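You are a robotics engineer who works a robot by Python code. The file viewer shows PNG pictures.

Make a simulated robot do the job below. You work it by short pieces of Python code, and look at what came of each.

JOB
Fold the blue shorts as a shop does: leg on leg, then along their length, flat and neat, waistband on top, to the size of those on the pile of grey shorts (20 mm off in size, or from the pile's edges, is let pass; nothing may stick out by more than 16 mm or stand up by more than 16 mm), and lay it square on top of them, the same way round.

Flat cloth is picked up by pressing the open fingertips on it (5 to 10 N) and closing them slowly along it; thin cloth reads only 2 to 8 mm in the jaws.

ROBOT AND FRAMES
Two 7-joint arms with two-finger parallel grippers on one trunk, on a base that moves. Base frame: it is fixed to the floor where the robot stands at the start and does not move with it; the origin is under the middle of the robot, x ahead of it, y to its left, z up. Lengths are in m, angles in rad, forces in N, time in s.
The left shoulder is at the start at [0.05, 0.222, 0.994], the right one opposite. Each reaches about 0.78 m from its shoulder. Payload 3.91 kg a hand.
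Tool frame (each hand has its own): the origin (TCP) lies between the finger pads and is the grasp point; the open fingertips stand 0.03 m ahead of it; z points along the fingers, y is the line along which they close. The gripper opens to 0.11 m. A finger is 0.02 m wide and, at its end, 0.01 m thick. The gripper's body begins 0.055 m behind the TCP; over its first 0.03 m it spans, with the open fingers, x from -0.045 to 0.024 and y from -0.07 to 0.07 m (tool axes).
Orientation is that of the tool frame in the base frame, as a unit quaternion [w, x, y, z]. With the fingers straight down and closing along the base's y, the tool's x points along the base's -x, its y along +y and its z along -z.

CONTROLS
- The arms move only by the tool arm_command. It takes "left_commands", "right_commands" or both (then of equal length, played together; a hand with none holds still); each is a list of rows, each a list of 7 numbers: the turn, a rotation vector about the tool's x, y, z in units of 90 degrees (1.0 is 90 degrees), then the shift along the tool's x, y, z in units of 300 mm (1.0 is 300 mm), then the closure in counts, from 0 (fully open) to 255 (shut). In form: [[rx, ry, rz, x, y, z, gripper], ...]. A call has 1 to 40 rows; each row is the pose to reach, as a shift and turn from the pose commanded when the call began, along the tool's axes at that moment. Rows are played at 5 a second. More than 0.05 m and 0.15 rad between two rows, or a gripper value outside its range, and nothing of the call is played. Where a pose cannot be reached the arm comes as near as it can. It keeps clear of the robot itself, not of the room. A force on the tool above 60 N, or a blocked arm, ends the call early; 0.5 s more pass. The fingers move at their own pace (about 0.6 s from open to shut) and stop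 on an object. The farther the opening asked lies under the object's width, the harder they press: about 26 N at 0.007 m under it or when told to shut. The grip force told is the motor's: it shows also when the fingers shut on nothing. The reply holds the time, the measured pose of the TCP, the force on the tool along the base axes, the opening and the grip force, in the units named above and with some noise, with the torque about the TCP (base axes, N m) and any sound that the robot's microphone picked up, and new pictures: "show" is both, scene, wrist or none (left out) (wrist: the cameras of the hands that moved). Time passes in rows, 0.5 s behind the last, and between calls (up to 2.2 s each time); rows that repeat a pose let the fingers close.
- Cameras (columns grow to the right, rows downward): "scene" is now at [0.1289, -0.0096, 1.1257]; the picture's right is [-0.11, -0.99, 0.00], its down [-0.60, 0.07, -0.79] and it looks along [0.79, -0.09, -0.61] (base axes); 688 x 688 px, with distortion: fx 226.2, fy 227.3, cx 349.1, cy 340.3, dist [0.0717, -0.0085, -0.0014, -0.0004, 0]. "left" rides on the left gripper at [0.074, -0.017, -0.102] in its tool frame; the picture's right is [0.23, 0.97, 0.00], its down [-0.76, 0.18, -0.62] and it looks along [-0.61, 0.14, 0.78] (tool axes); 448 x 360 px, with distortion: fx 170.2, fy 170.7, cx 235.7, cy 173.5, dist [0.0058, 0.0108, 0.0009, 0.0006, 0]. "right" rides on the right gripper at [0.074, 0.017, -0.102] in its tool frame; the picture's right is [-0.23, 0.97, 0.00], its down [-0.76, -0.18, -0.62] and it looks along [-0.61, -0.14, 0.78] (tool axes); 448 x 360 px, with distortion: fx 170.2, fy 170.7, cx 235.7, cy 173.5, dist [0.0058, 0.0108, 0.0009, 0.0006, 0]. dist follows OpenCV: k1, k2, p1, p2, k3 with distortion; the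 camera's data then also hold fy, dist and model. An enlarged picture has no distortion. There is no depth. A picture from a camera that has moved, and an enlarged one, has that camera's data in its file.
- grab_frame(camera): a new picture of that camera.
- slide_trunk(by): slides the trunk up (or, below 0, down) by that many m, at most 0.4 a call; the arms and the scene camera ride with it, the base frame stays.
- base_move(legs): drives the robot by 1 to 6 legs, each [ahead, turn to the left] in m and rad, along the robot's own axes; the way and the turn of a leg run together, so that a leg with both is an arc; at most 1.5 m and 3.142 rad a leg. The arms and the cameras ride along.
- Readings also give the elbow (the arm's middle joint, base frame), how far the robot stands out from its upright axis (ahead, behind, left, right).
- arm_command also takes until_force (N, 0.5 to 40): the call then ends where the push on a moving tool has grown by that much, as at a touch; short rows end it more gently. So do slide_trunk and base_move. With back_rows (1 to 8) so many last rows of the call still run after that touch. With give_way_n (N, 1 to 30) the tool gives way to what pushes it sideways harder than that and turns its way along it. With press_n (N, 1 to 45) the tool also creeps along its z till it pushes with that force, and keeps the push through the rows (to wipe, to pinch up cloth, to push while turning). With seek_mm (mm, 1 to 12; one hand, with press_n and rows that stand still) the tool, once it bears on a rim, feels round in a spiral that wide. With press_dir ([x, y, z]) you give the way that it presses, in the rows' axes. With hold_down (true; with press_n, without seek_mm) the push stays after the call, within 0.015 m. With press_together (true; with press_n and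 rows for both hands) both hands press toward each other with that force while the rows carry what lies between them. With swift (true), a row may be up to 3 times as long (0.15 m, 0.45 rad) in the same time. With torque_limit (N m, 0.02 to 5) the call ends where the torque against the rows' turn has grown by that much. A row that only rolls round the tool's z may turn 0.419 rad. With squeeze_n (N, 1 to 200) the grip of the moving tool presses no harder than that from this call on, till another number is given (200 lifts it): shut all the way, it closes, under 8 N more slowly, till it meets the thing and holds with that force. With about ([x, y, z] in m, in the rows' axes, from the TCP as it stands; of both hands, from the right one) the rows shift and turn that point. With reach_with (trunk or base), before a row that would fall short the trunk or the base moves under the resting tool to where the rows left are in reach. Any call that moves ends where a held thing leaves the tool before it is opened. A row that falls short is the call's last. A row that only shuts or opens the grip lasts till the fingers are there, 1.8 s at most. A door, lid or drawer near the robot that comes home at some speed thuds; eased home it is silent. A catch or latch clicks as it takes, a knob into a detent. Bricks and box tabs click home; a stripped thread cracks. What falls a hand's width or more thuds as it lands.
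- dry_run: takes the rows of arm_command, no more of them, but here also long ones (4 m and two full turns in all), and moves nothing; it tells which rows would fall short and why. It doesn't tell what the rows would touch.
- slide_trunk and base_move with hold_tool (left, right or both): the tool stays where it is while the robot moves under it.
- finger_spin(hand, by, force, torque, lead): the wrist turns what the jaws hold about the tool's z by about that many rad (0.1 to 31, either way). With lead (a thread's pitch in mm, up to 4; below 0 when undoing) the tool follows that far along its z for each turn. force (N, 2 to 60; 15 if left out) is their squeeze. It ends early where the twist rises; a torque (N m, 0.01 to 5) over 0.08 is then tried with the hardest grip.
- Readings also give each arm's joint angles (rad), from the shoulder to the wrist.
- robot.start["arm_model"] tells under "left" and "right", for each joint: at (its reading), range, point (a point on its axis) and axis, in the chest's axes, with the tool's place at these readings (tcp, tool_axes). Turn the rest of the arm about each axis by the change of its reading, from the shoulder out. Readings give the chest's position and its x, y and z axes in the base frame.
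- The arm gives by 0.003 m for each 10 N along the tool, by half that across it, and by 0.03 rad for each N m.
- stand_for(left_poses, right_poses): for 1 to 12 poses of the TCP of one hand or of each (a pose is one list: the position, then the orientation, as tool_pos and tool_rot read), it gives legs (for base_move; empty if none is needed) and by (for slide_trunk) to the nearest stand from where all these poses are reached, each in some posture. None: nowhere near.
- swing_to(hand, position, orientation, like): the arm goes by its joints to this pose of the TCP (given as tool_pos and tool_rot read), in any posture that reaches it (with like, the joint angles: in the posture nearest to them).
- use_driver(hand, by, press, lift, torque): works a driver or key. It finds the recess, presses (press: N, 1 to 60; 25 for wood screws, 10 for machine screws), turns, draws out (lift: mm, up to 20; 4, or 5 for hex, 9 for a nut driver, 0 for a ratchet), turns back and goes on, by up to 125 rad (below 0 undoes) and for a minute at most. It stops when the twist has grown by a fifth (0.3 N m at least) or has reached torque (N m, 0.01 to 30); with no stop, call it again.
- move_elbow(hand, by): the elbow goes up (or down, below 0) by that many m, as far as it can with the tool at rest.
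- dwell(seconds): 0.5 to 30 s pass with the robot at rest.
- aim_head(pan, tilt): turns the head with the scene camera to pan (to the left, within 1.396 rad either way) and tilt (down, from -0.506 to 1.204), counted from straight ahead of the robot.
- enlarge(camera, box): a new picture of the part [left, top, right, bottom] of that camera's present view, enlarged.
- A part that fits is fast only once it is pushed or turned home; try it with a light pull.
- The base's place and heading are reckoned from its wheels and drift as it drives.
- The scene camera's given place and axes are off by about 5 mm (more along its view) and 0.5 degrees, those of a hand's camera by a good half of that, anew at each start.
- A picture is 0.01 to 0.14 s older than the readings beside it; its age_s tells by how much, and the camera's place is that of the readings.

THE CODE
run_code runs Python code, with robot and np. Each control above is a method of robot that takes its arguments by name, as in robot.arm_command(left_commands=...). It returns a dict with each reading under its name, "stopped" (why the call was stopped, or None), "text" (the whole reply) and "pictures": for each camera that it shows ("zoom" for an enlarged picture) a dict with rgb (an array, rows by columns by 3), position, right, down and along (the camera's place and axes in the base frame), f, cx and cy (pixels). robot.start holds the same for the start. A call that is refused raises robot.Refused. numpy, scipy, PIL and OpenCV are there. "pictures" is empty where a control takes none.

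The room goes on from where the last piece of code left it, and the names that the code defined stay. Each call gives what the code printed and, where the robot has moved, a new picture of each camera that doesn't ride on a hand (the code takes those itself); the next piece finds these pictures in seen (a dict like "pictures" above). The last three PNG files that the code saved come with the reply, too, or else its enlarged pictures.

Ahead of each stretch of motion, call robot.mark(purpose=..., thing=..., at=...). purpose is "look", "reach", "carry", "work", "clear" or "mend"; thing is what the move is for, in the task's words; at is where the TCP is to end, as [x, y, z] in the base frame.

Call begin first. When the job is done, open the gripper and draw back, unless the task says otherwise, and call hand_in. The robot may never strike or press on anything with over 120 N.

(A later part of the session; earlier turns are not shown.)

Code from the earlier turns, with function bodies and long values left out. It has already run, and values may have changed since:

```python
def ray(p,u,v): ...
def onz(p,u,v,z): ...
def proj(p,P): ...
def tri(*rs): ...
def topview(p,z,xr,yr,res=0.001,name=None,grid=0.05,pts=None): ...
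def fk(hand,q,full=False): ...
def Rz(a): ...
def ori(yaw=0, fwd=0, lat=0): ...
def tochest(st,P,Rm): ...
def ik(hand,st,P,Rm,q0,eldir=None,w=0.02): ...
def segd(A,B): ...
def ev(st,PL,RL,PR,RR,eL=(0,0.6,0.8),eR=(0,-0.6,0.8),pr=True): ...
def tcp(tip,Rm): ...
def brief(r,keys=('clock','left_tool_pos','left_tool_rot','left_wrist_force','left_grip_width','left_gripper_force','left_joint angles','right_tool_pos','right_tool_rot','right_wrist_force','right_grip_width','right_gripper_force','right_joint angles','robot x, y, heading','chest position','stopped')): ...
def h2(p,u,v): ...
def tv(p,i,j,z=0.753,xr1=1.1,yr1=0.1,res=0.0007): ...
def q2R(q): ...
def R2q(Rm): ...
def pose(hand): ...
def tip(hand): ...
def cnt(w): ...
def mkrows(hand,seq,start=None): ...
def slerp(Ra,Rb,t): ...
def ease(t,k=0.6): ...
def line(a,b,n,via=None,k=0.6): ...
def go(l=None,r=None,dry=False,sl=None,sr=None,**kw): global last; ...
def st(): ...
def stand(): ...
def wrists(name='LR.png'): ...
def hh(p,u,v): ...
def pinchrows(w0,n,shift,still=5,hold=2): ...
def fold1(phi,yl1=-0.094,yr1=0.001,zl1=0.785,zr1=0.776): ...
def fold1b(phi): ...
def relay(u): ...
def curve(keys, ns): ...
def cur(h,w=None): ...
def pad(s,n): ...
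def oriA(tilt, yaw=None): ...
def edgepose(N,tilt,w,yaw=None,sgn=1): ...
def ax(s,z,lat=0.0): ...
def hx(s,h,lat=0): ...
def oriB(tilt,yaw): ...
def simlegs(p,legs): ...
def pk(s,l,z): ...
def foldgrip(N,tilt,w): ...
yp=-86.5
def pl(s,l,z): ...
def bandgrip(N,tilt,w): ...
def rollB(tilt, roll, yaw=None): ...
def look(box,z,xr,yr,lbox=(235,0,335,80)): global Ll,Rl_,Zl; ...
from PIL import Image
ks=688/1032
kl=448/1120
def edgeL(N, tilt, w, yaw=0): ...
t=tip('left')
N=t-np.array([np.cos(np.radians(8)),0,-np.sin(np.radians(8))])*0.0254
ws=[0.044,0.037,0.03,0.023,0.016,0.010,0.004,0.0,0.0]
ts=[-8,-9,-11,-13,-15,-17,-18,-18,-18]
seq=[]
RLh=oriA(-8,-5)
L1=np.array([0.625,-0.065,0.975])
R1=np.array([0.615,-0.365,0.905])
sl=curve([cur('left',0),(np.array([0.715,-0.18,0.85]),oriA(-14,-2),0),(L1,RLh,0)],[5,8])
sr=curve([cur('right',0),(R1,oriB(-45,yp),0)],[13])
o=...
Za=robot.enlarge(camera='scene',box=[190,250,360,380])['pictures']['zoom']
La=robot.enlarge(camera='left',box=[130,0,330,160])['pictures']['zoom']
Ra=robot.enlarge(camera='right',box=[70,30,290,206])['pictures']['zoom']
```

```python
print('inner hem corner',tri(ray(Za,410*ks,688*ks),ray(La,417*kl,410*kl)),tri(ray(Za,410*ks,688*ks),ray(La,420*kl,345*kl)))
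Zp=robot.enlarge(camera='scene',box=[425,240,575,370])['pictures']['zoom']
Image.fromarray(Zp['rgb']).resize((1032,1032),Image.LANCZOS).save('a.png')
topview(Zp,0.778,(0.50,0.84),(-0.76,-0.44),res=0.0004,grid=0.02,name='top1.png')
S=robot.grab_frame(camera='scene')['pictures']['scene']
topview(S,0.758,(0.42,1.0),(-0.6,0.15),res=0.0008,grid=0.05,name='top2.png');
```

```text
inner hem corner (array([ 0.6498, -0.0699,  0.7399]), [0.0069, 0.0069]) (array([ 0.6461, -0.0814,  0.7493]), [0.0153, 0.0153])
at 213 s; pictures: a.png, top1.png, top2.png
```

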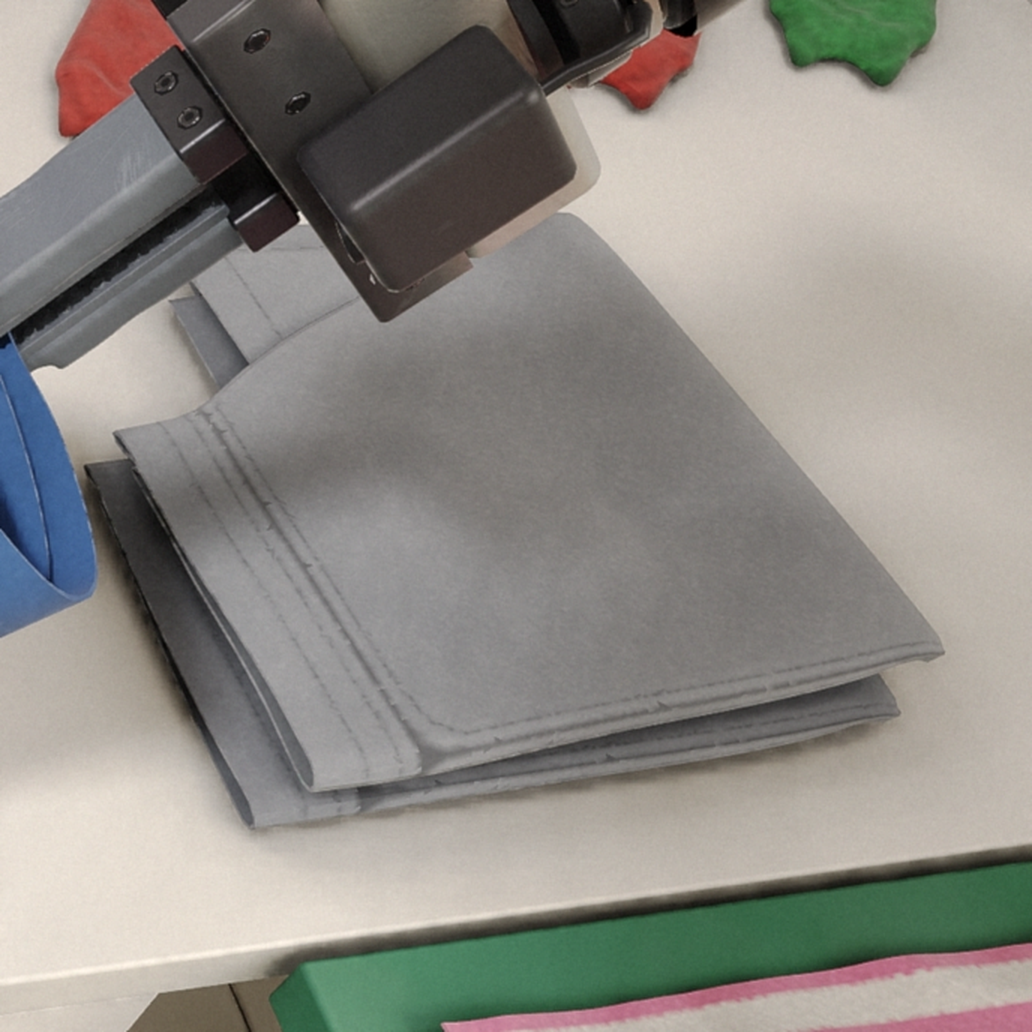

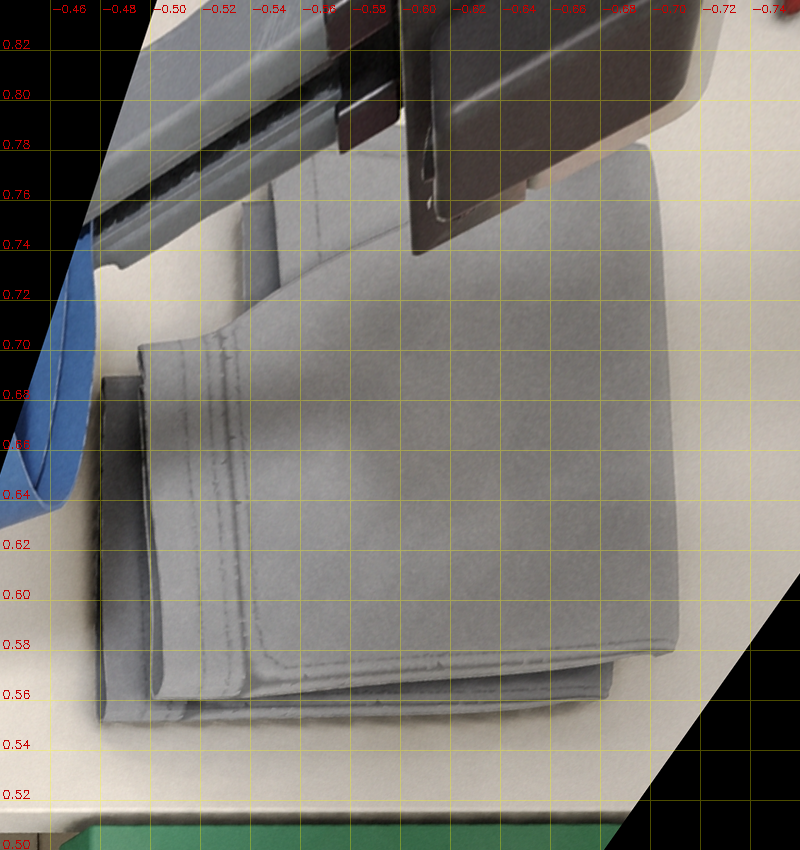

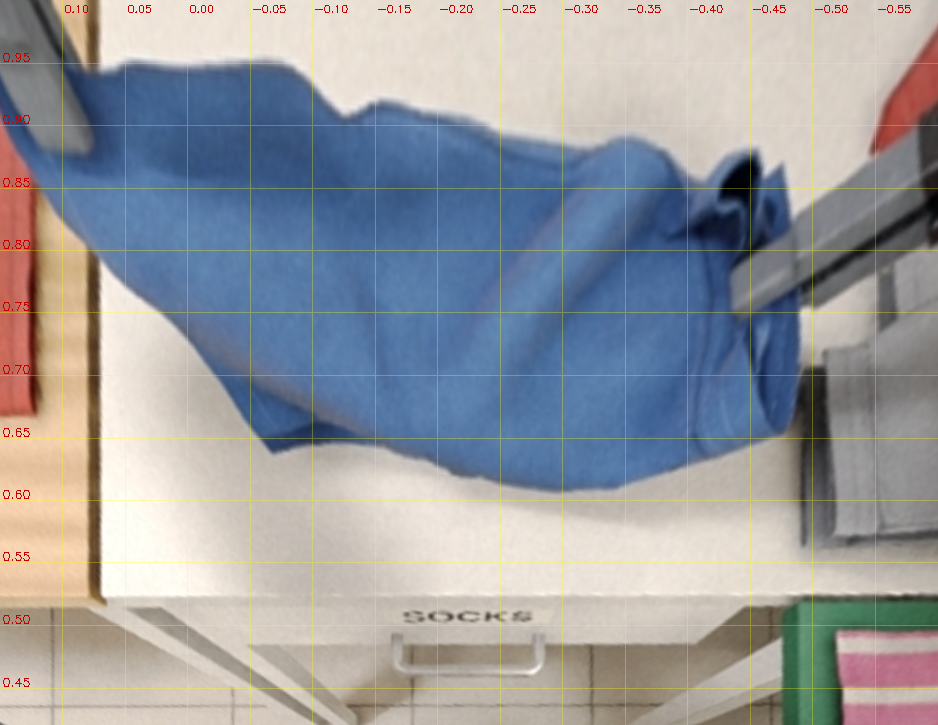

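```python
kl_=[cur('left',0),((0.525,-0.058,0.972),oriA(-20,-6),0),((0.488,-0.05,0.945),oriA(-30,-7),0),((0.515,-0.047,0.912),oriA(-33,-8),0),((0.605,-0.042,0.882),oriA(-35,-9),0),((0.69,-0.038,0.832),oriA(-35,-10),0),((0.756,-0.034,0.772),oriA(-35,-10),0)]
kr_=[cur('right',0),((0.565,-0.365,0.895),oriB(-45,yp),0),((0.54,-0.362,0.87),oriB(-45,yp),0),((0.55,-0.36,0.848),oriB(-45,yp),0),((0.585,-0.357,0.828),oriB(-45,yp),0),((0.617,-0.352,0.803),oriB(-45,yp),0),((0.639,-0.347,0.776),oriB(-45,yp),0)]
ns=[4,3,3,5,5,6]
sl=curve(kl_,ns);sr=curve(kr_,ns)
print([round(float(np.linalg.norm(a[0]+0.03*a[1][:,2]-b[0]-0.03*b[1][:,2])),3) for a,b in zip(sl,sr)])
o=go(l=sl,r=sr,dry=True)
```

```text
[0.31, 0.312, 0.315, 0.319, 0.322, 0.324, 0.325, 0.324, 0.323, 0.321, 0.321, 0.32, 0.32, 0.32, 0.32, 0.321, 0.321, 0.322, 0.322, 0.324, 0.325, 0.327, 0.329, 0.33, 0.332, 0.334]
every row is in reach
at 213 s; pictures: scene
```

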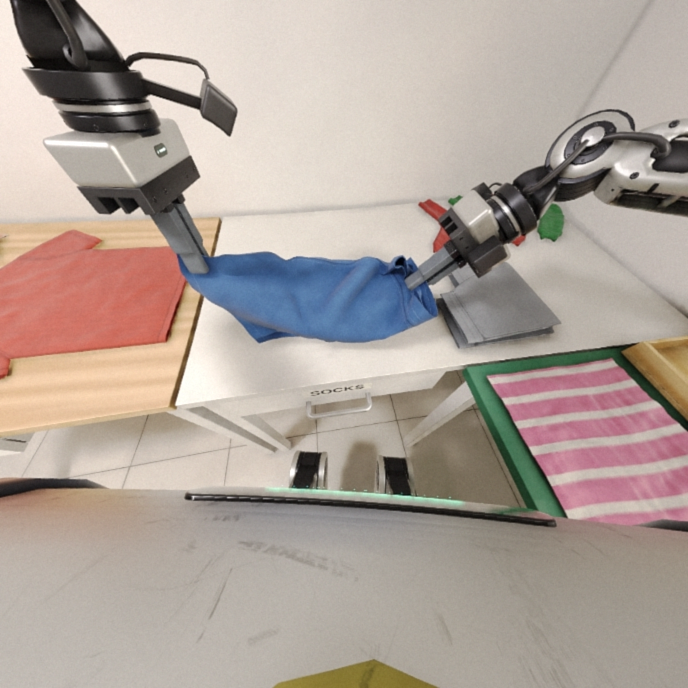

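```python
kl_[-1]=((0.756,-0.04,0.772),oriA(-35,-10),0);kl_[-2]=((0.69,-0.042,0.832),oriA(-35,-10),0);kl_[-3]=((0.605,-0.045,0.882),oriA(-35,-9),0)
sl=curve(kl_,ns)
robot.mark(purpose='mend',thing='blue shorts: lay them out flat on the table, leg on leg',at=list(sl[-1][0]))
o=go(l=sl,r=sr);st()
a,b=wrists('b.png')
Za=robot.enlarge(camera='scene',box=[210,190,480,400])['pictures']['zoom']
Image.fromarray(Za['rgb']).resize((1032,1032),Image.LANCZOS).save('a.png')
topview(Za,0.765,(0.50,0.84),(-0.46,0.04),res=0.0005,grid=0.02,name='top1.png');
```

```text
left tip [ 0.7561 -0.0403  0.7728] F [-0.8, -1.4, 0.4] w 0.0043 gf 6.8 q [1.524, 0.344, -2.155, 0.644, -0.958, 1.782, -1.342] el [0.625, 0.03, 1.052]
right tip [ 0.6389 -0.3474  0.7754] F [-0.1, 3.4, 1.1] w 0.007 gf 13.5 q [1.396, 0.744, -1.806, 1.602, -0.895, 0.881, 0.211] el [0.431, -0.662, 1.032]
t 218.9 base [0.2405, -0.2043, -0.194] chest [0.2371, -0.2064, 1.0766] stopped None
at 219 s; pictures: scene, b.png, a.png, top1.png
```

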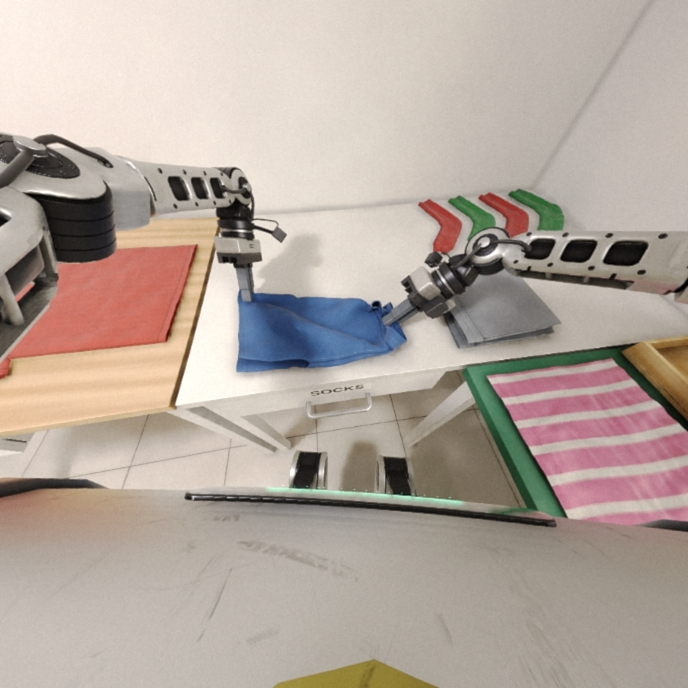

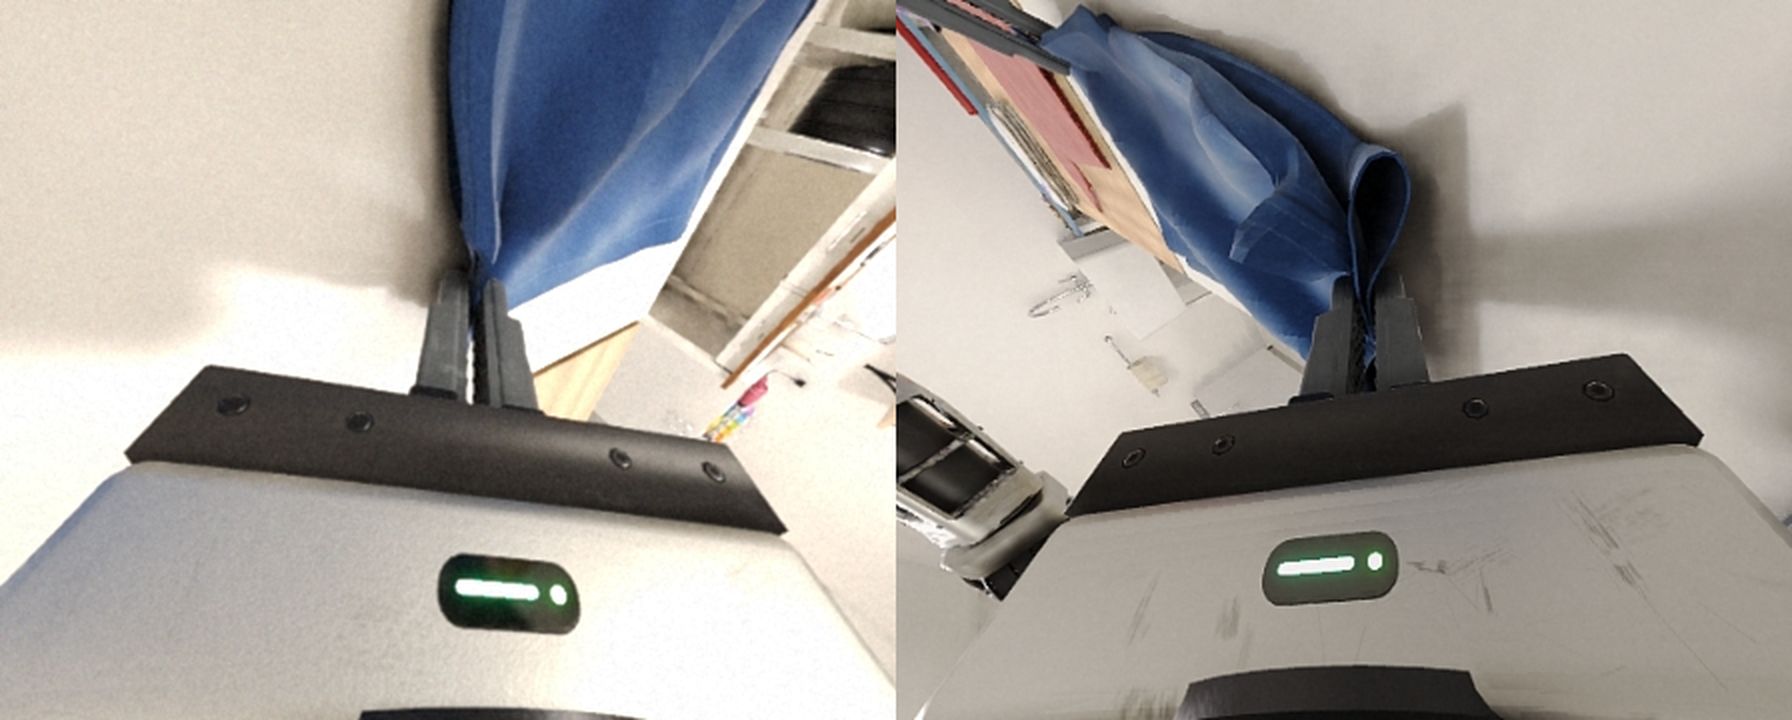

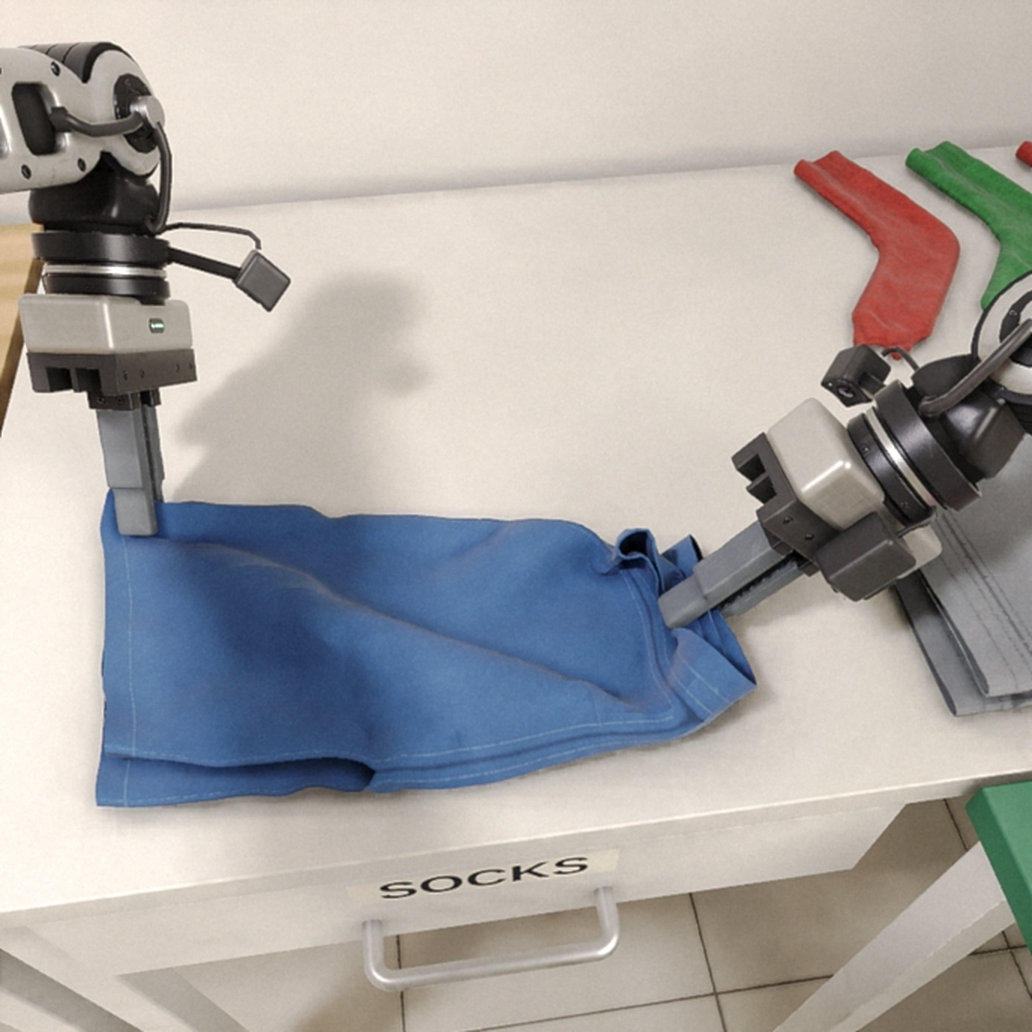

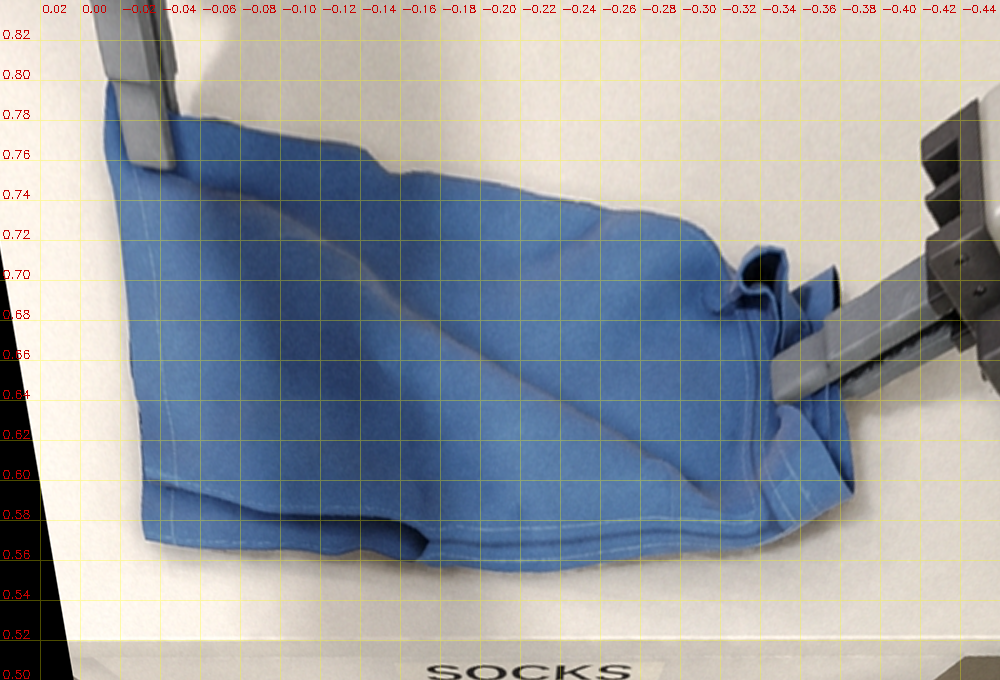

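```python
t,Rm,_=cur('right');up_=Rm[:,1]*np.sign(Rm[2,1])
k1=(t+up_*0.010,Rm,0.028)
k2=(t+up_*0.012+[0,-0.035,0.008],Rm,0.035)
k3=(t+[0.002,-0.065,0.06],oriB(-35,yp),0.05)
sr=curve([(t,Rm,0.007),k1,k2,k3],[3,3,3])
robot.mark(purpose='clear',thing='blue shorts: waistband',at=list(sr[-1][0]))
o=go(r=sr);st()
a,b=wrists('b.png')
Za=robot.enlarge(camera='scene',box=[220,230,440,400])['pictures']['zoom']
Image.fromarray(Za['rgb']).resize((1032,1032),Image.LANCZOS).save('a.png')
topview(Za,0.765,(0.50,0.84),(-0.46,0.04),res=0.0005,grid=0.02,name='top1.png');
```

```text
left tip [ 0.7562 -0.0403  0.7728] F [-0.3, -1.2, 0.1] w 0.0043 gf 7.3 q [1.525, 0.346, -2.155, 0.649, -0.958, 1.78, -1.34] el [0.625, 0.03, 1.053]
right tip [ 0.6402 -0.4128  0.8359] F [0.8, 2.1, 0.1] w 0.0496 gf 0.1 q [1.604, 0.862, -1.815, 1.67, -0.977, 1.08, 0.335] el [0.406, -0.684, 1.078]
t 221.2 base [0.2405, -0.2043, -0.194] chest [0.2373, -0.2064, 1.0765] stopped None
at 221 s; pictures: scene, b.png, a.png, top1.png
```

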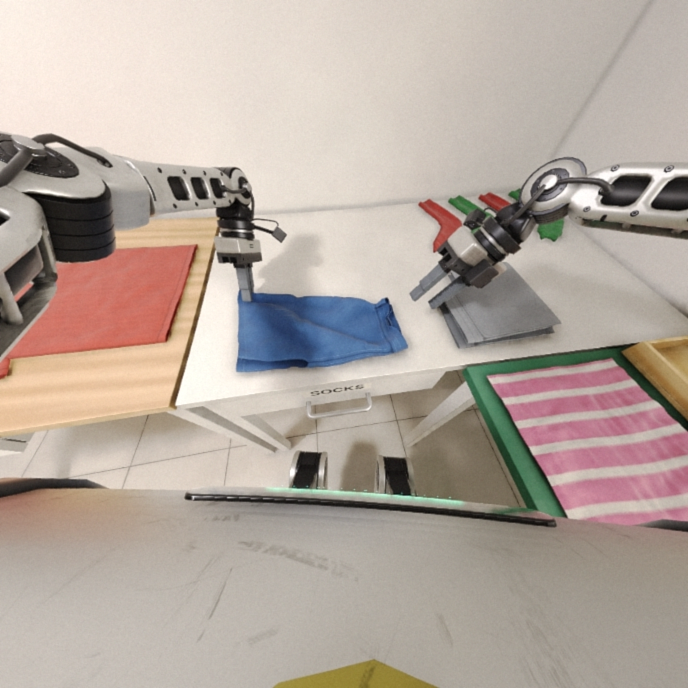

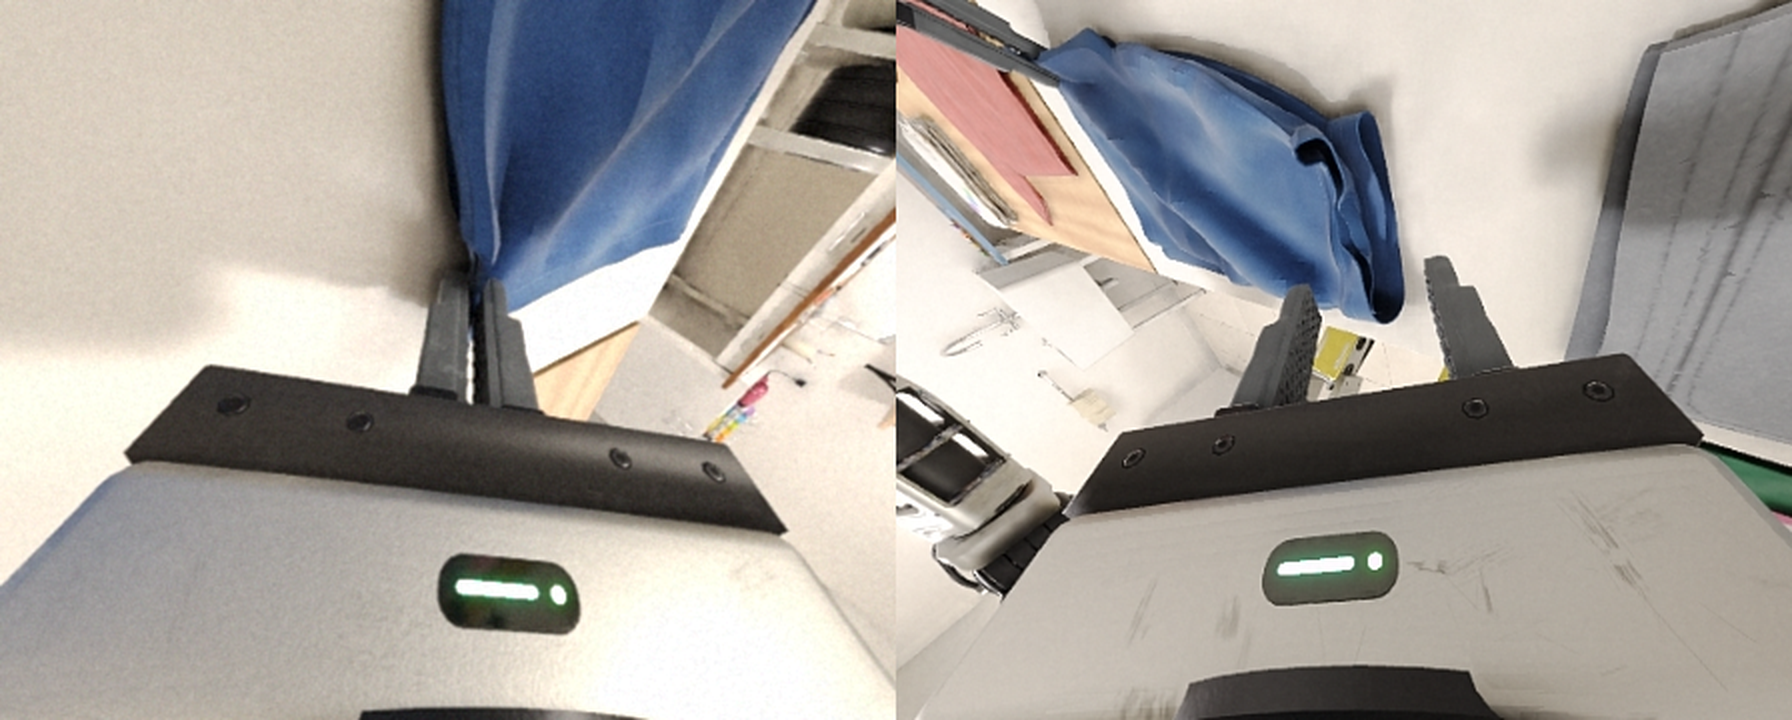

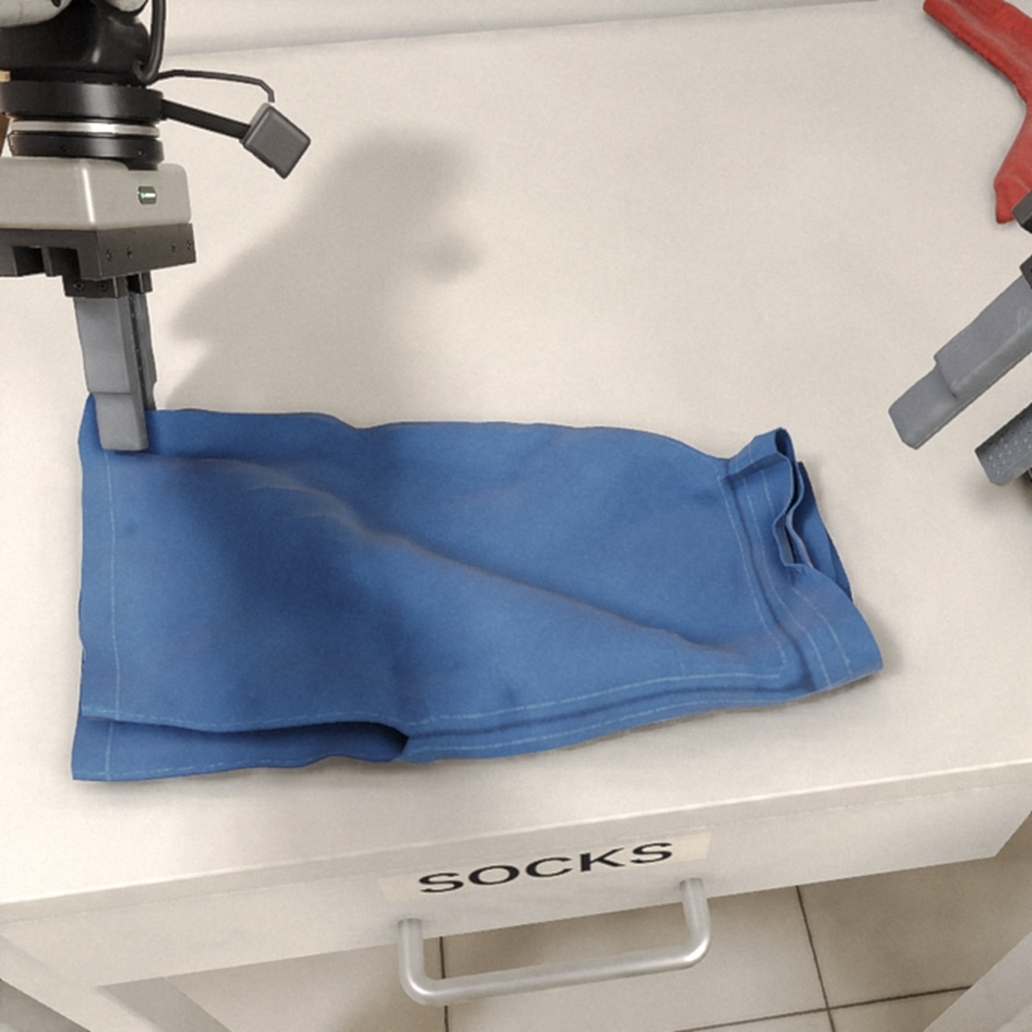

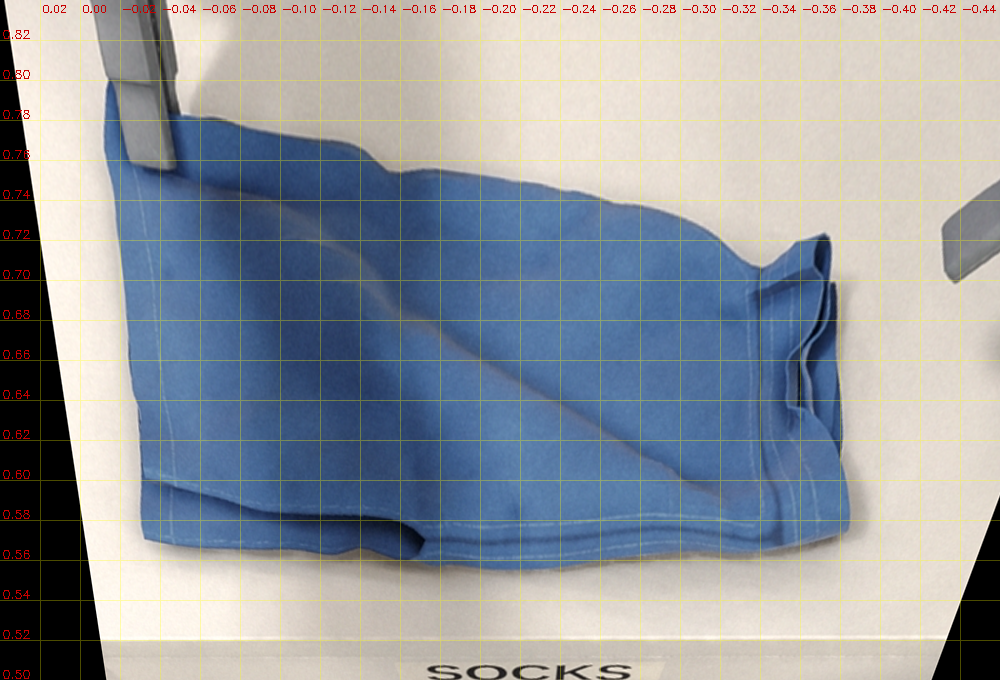

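```python
Ra=robot.enlarge(camera='right',box=[60,5,280,181])['pictures']['zoom']
Image.fromarray(Ra['rgb']).resize((1120,895),Image.LANCZOS).save('c.png')
La=robot.enlarge(camera='left',box=[200,0,420,176])['pictures']['zoom']
Image.fromarray(La['rgb']).resize((1120,895),Image.LANCZOS).save('b.png')
Zb=robot.enlarge(camera='scene',box=[340,280,425,365])['pictures']['zoom']
Image.fromarray(Zb['rgb']).resize((1032,1032),Image.LANCZOS).save('a.png')
```

```text
at 221 s; pictures: c.png, b.png, a.png
```

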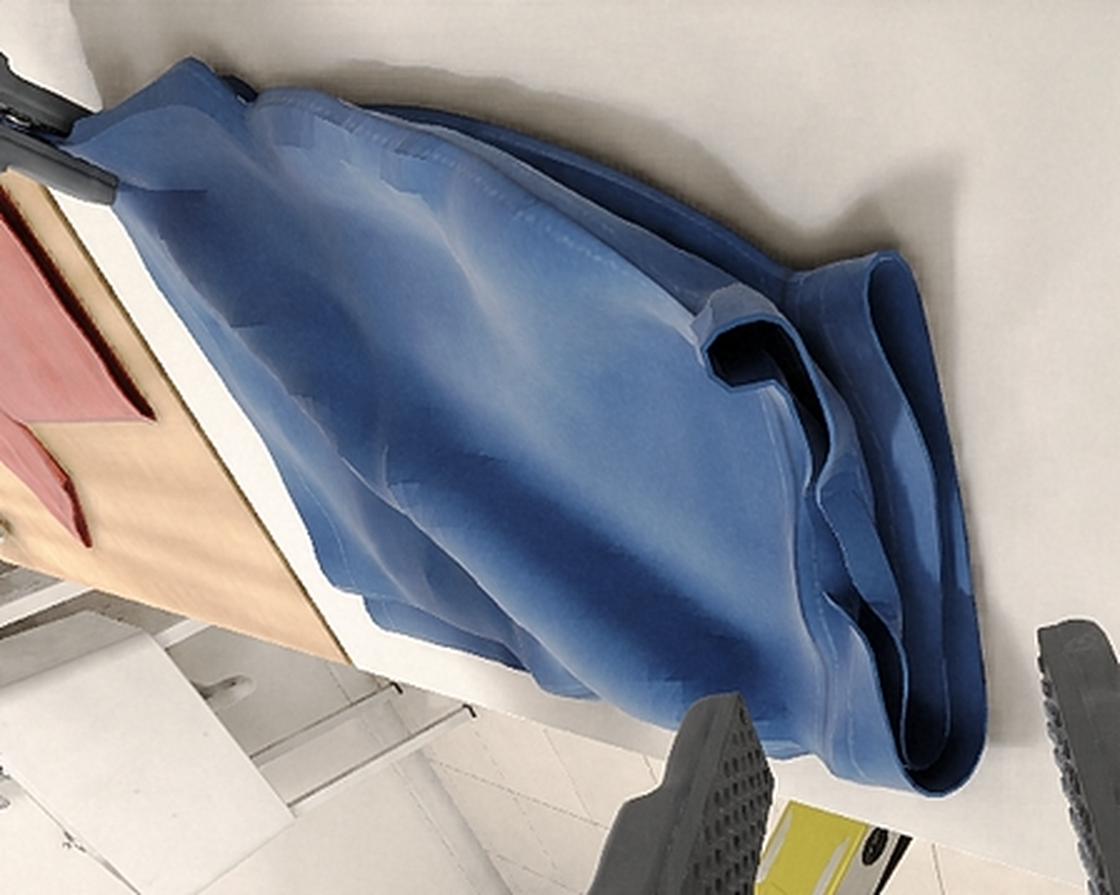

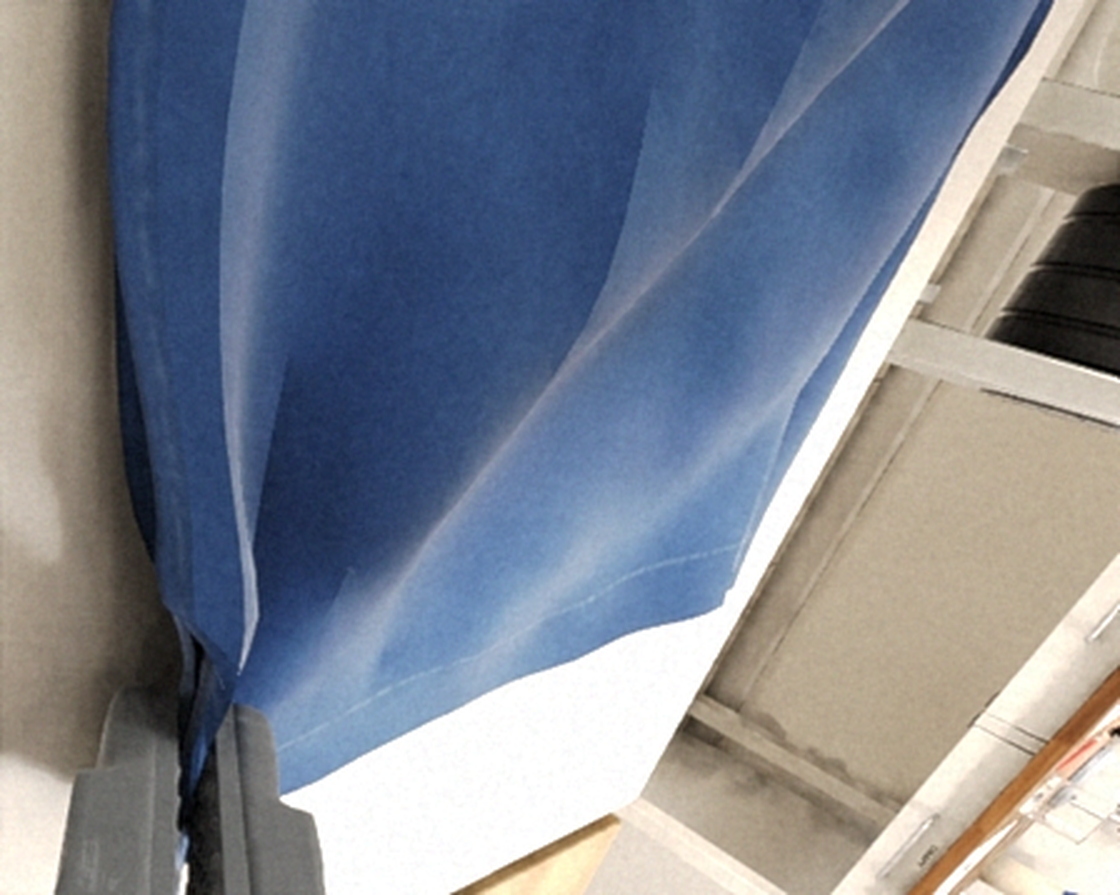

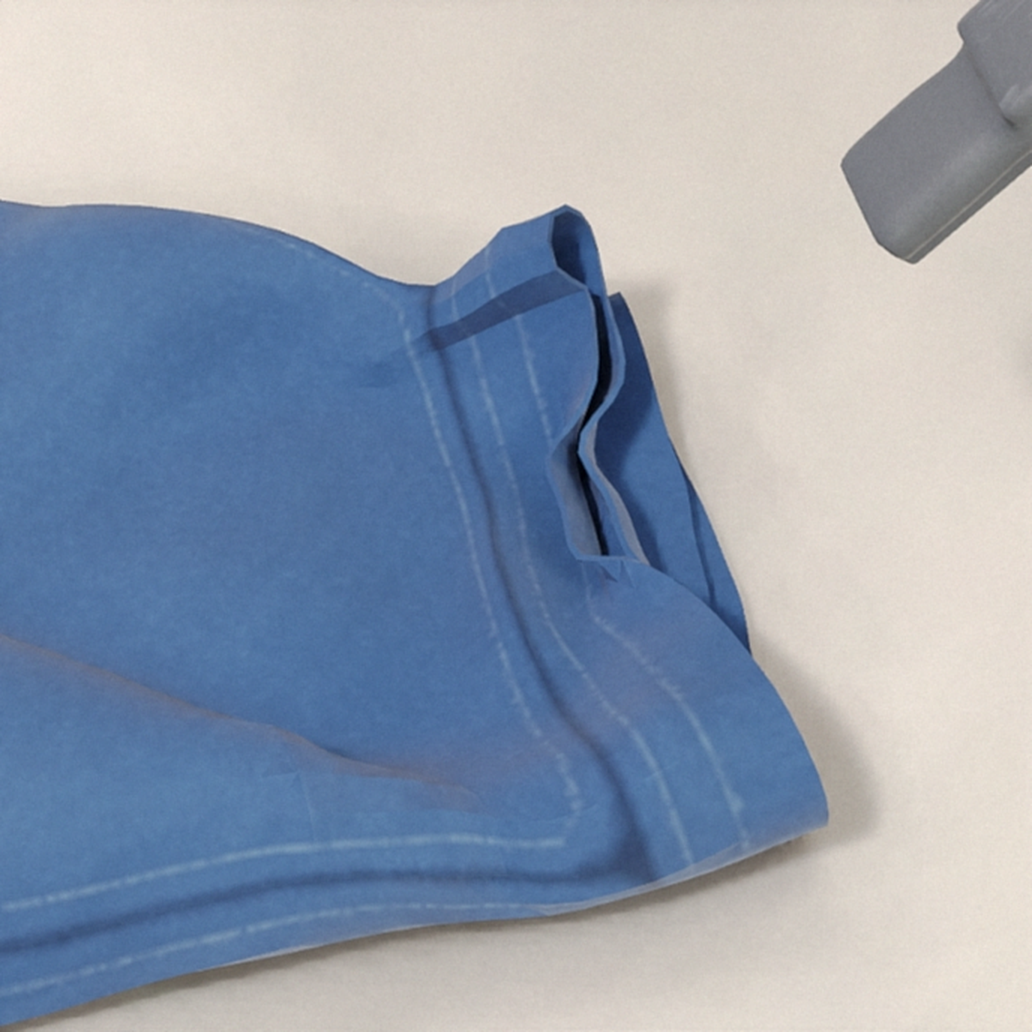

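```python
print('top inner hem',tri(ray(Za,83*ks,716*ks),ray(La,722*kl,603*kl),ray(Ra,333*kl,590*kl)))
print('low inner hem',tri(ray(Za,73*ks,779*ks),ray(Ra,367*kl,622*kl)))
print('top band outer',tri(ray(Zb,568*ks,207*ks),ray(Ra,735*kl,318*kl)))
print('top band notch',tri(ray(Zb,588*ks,290*ks),ray(Ra,772*kl,385*kl)))
print('low band outer',tri(ray(Zb,620*ks,294*ks),ray(Ra,890*kl,255*kl)))
print('band crease',tri(ray(Zb,550*ks,457*ks),ray(Ra,808*kl,485*kl)))
print('band crease2',tri(ray(Zb,572*ks,557*ks),ray(Ra,825*kl,595*kl)))
print('band seam',tri(ray(Zb,828*ks,815*ks),ray(Ra,930*kl,795*kl)))
print('notch outer',tri(ray(Za,358*ks,428*ks),ray(Ra,245*kl,115*kl)))
# ridge: silhouette in the right camera against the ridge line in the scene picture
rs=[(250,470),(330,505),(400,545),(480,575),(560,600),(640,625),(700,648)]
rr=np.array([(130,215),(200,290),(290,385),(385,495),(470,585),(560,665),(640,715),(690,735)],float)
from scipy.interpolate import interp1d
ff=interp1d(np.arange(len(rr)),rr,axis=0)
for u,v in rs:
    best=min((tri(ray(Za,u*ks,v*ks),ray(Ra,*(ff(t)*kl))) for t in np.linspace(0,len(rr)-1,200)),key=lambda x:x[1][0]);print(best[0].round(3),best[1])
```

```text
top inner hem (array([ 0.5949, -0.0361,  0.7761]), [0.0019, 0.0029, 0.0014])
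low inner hem (array([ 0.5726, -0.031 ,  0.7656]), [0.0022, 0.0022])
top band outer (array([ 0.6943, -0.3616,  0.7962]), [0.0003, 0.0003])
top band notch (array([ 0.6802, -0.3621,  0.79  ]), [0.001, 0.001])
low band outer (array([ 0.6971, -0.3773,  0.766 ]), [0.0005, 0.0005])
band crease (array([ 0.6541, -0.3508,  0.7745]), [0.001, 0.001])
band crease2 (array([ 0.628 , -0.3492,  0.7773]), [0.0002, 0.0002])
band seam (array([ 0.5697, -0.3759,  0.7799]), [0.0034, 0.0034])
notch outer (array([ 0.7513, -0.1559,  0.7659]), [0.0014, 0.0014])
[ 0.715 -0.106  0.784] [0.0001, 0.0001]
[ 0.684 -0.145  0.788] [0.0002, 0.0002]
[ 0.653 -0.177  0.792] [0.0003, 0.0003]
[ 0.628 -0.211  0.797] [0.0001, 0.0001]
[ 0.608 -0.244  0.8  ] [0.0002, 0.0002]
[ 0.591 -0.276  0.798] [0.0002, 0.0002]
[ 0.582 -0.298  0.794] [0.0032, 0.0032]
at 221 s; pictures: none, as the robot has not moved
```

```python
Rs=ori(-95,-25,0);print(Rs.round(2))
k0=cur('right')
ks_=[k0,((0.665,-0.32,0.86),slerp(k0[1],Rs,0.55),0.035),((0.683,-0.235,0.815),Rs,0.025),((0.680,-0.245,0.776),Rs,0.025),((0.677,-0.27,0.7705),Rs,0.025),((0.668,-0.335,0.7705),Rs,0.028),((0.665,-0.362,0.7705),Rs,0.044)]
sr=curve(ks_,[7,6,3,2,5,4])
o=go(r=sr,dry=True)
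if 'every row' in o['text']:
    robot.mark(purpose='mend',thing='blue shorts: smooth the waistband flat',at=list(sr[-1][0]))
    o=go(r=sr);st()
    a,b=wrists('b.png')
    Za=robot.enlarge(camera='scene',box=[220,230,440,400])['pictures']['zoom']
    Image.fromarray(Za['rgb']).resize((1032,1032),Image.LANCZOS).save('a.png')
    topview(Za,0.765,(0.50,0.84),(-0.46,0.04),res=0.0005,grid=0.02,name='top1.png');
```

```text
[[ 0.08  1.    0.04]
 [ 0.9  -0.09  0.42]
 [ 0.42  0.   -0.91]]
every row is in reach
left tip [ 0.7562 -0.0406  0.7729] F [-0.5, -3.0, 1.3] w 0.0043 gf 7.2 q [1.532, 0.339, -2.19, 0.646, -0.929, 1.77, -1.347] el [0.626, 0.029, 1.055]
right tip [ 0.6659 -0.3616  0.7704] F [0.7, 3.9, 1.4] w 0.0435 gf 0.0 q [1.477, 0.646, -1.792, 1.642, -1.358, 0.972, -0.791] el [0.455, -0.643, 1.05]
t 226.9 base [0.2405, -0.2043, -0.194] chest [0.2371, -0.2064, 1.0777] stopped None
at 227 s; pictures: scene, b.png, a.png, top1.png
```

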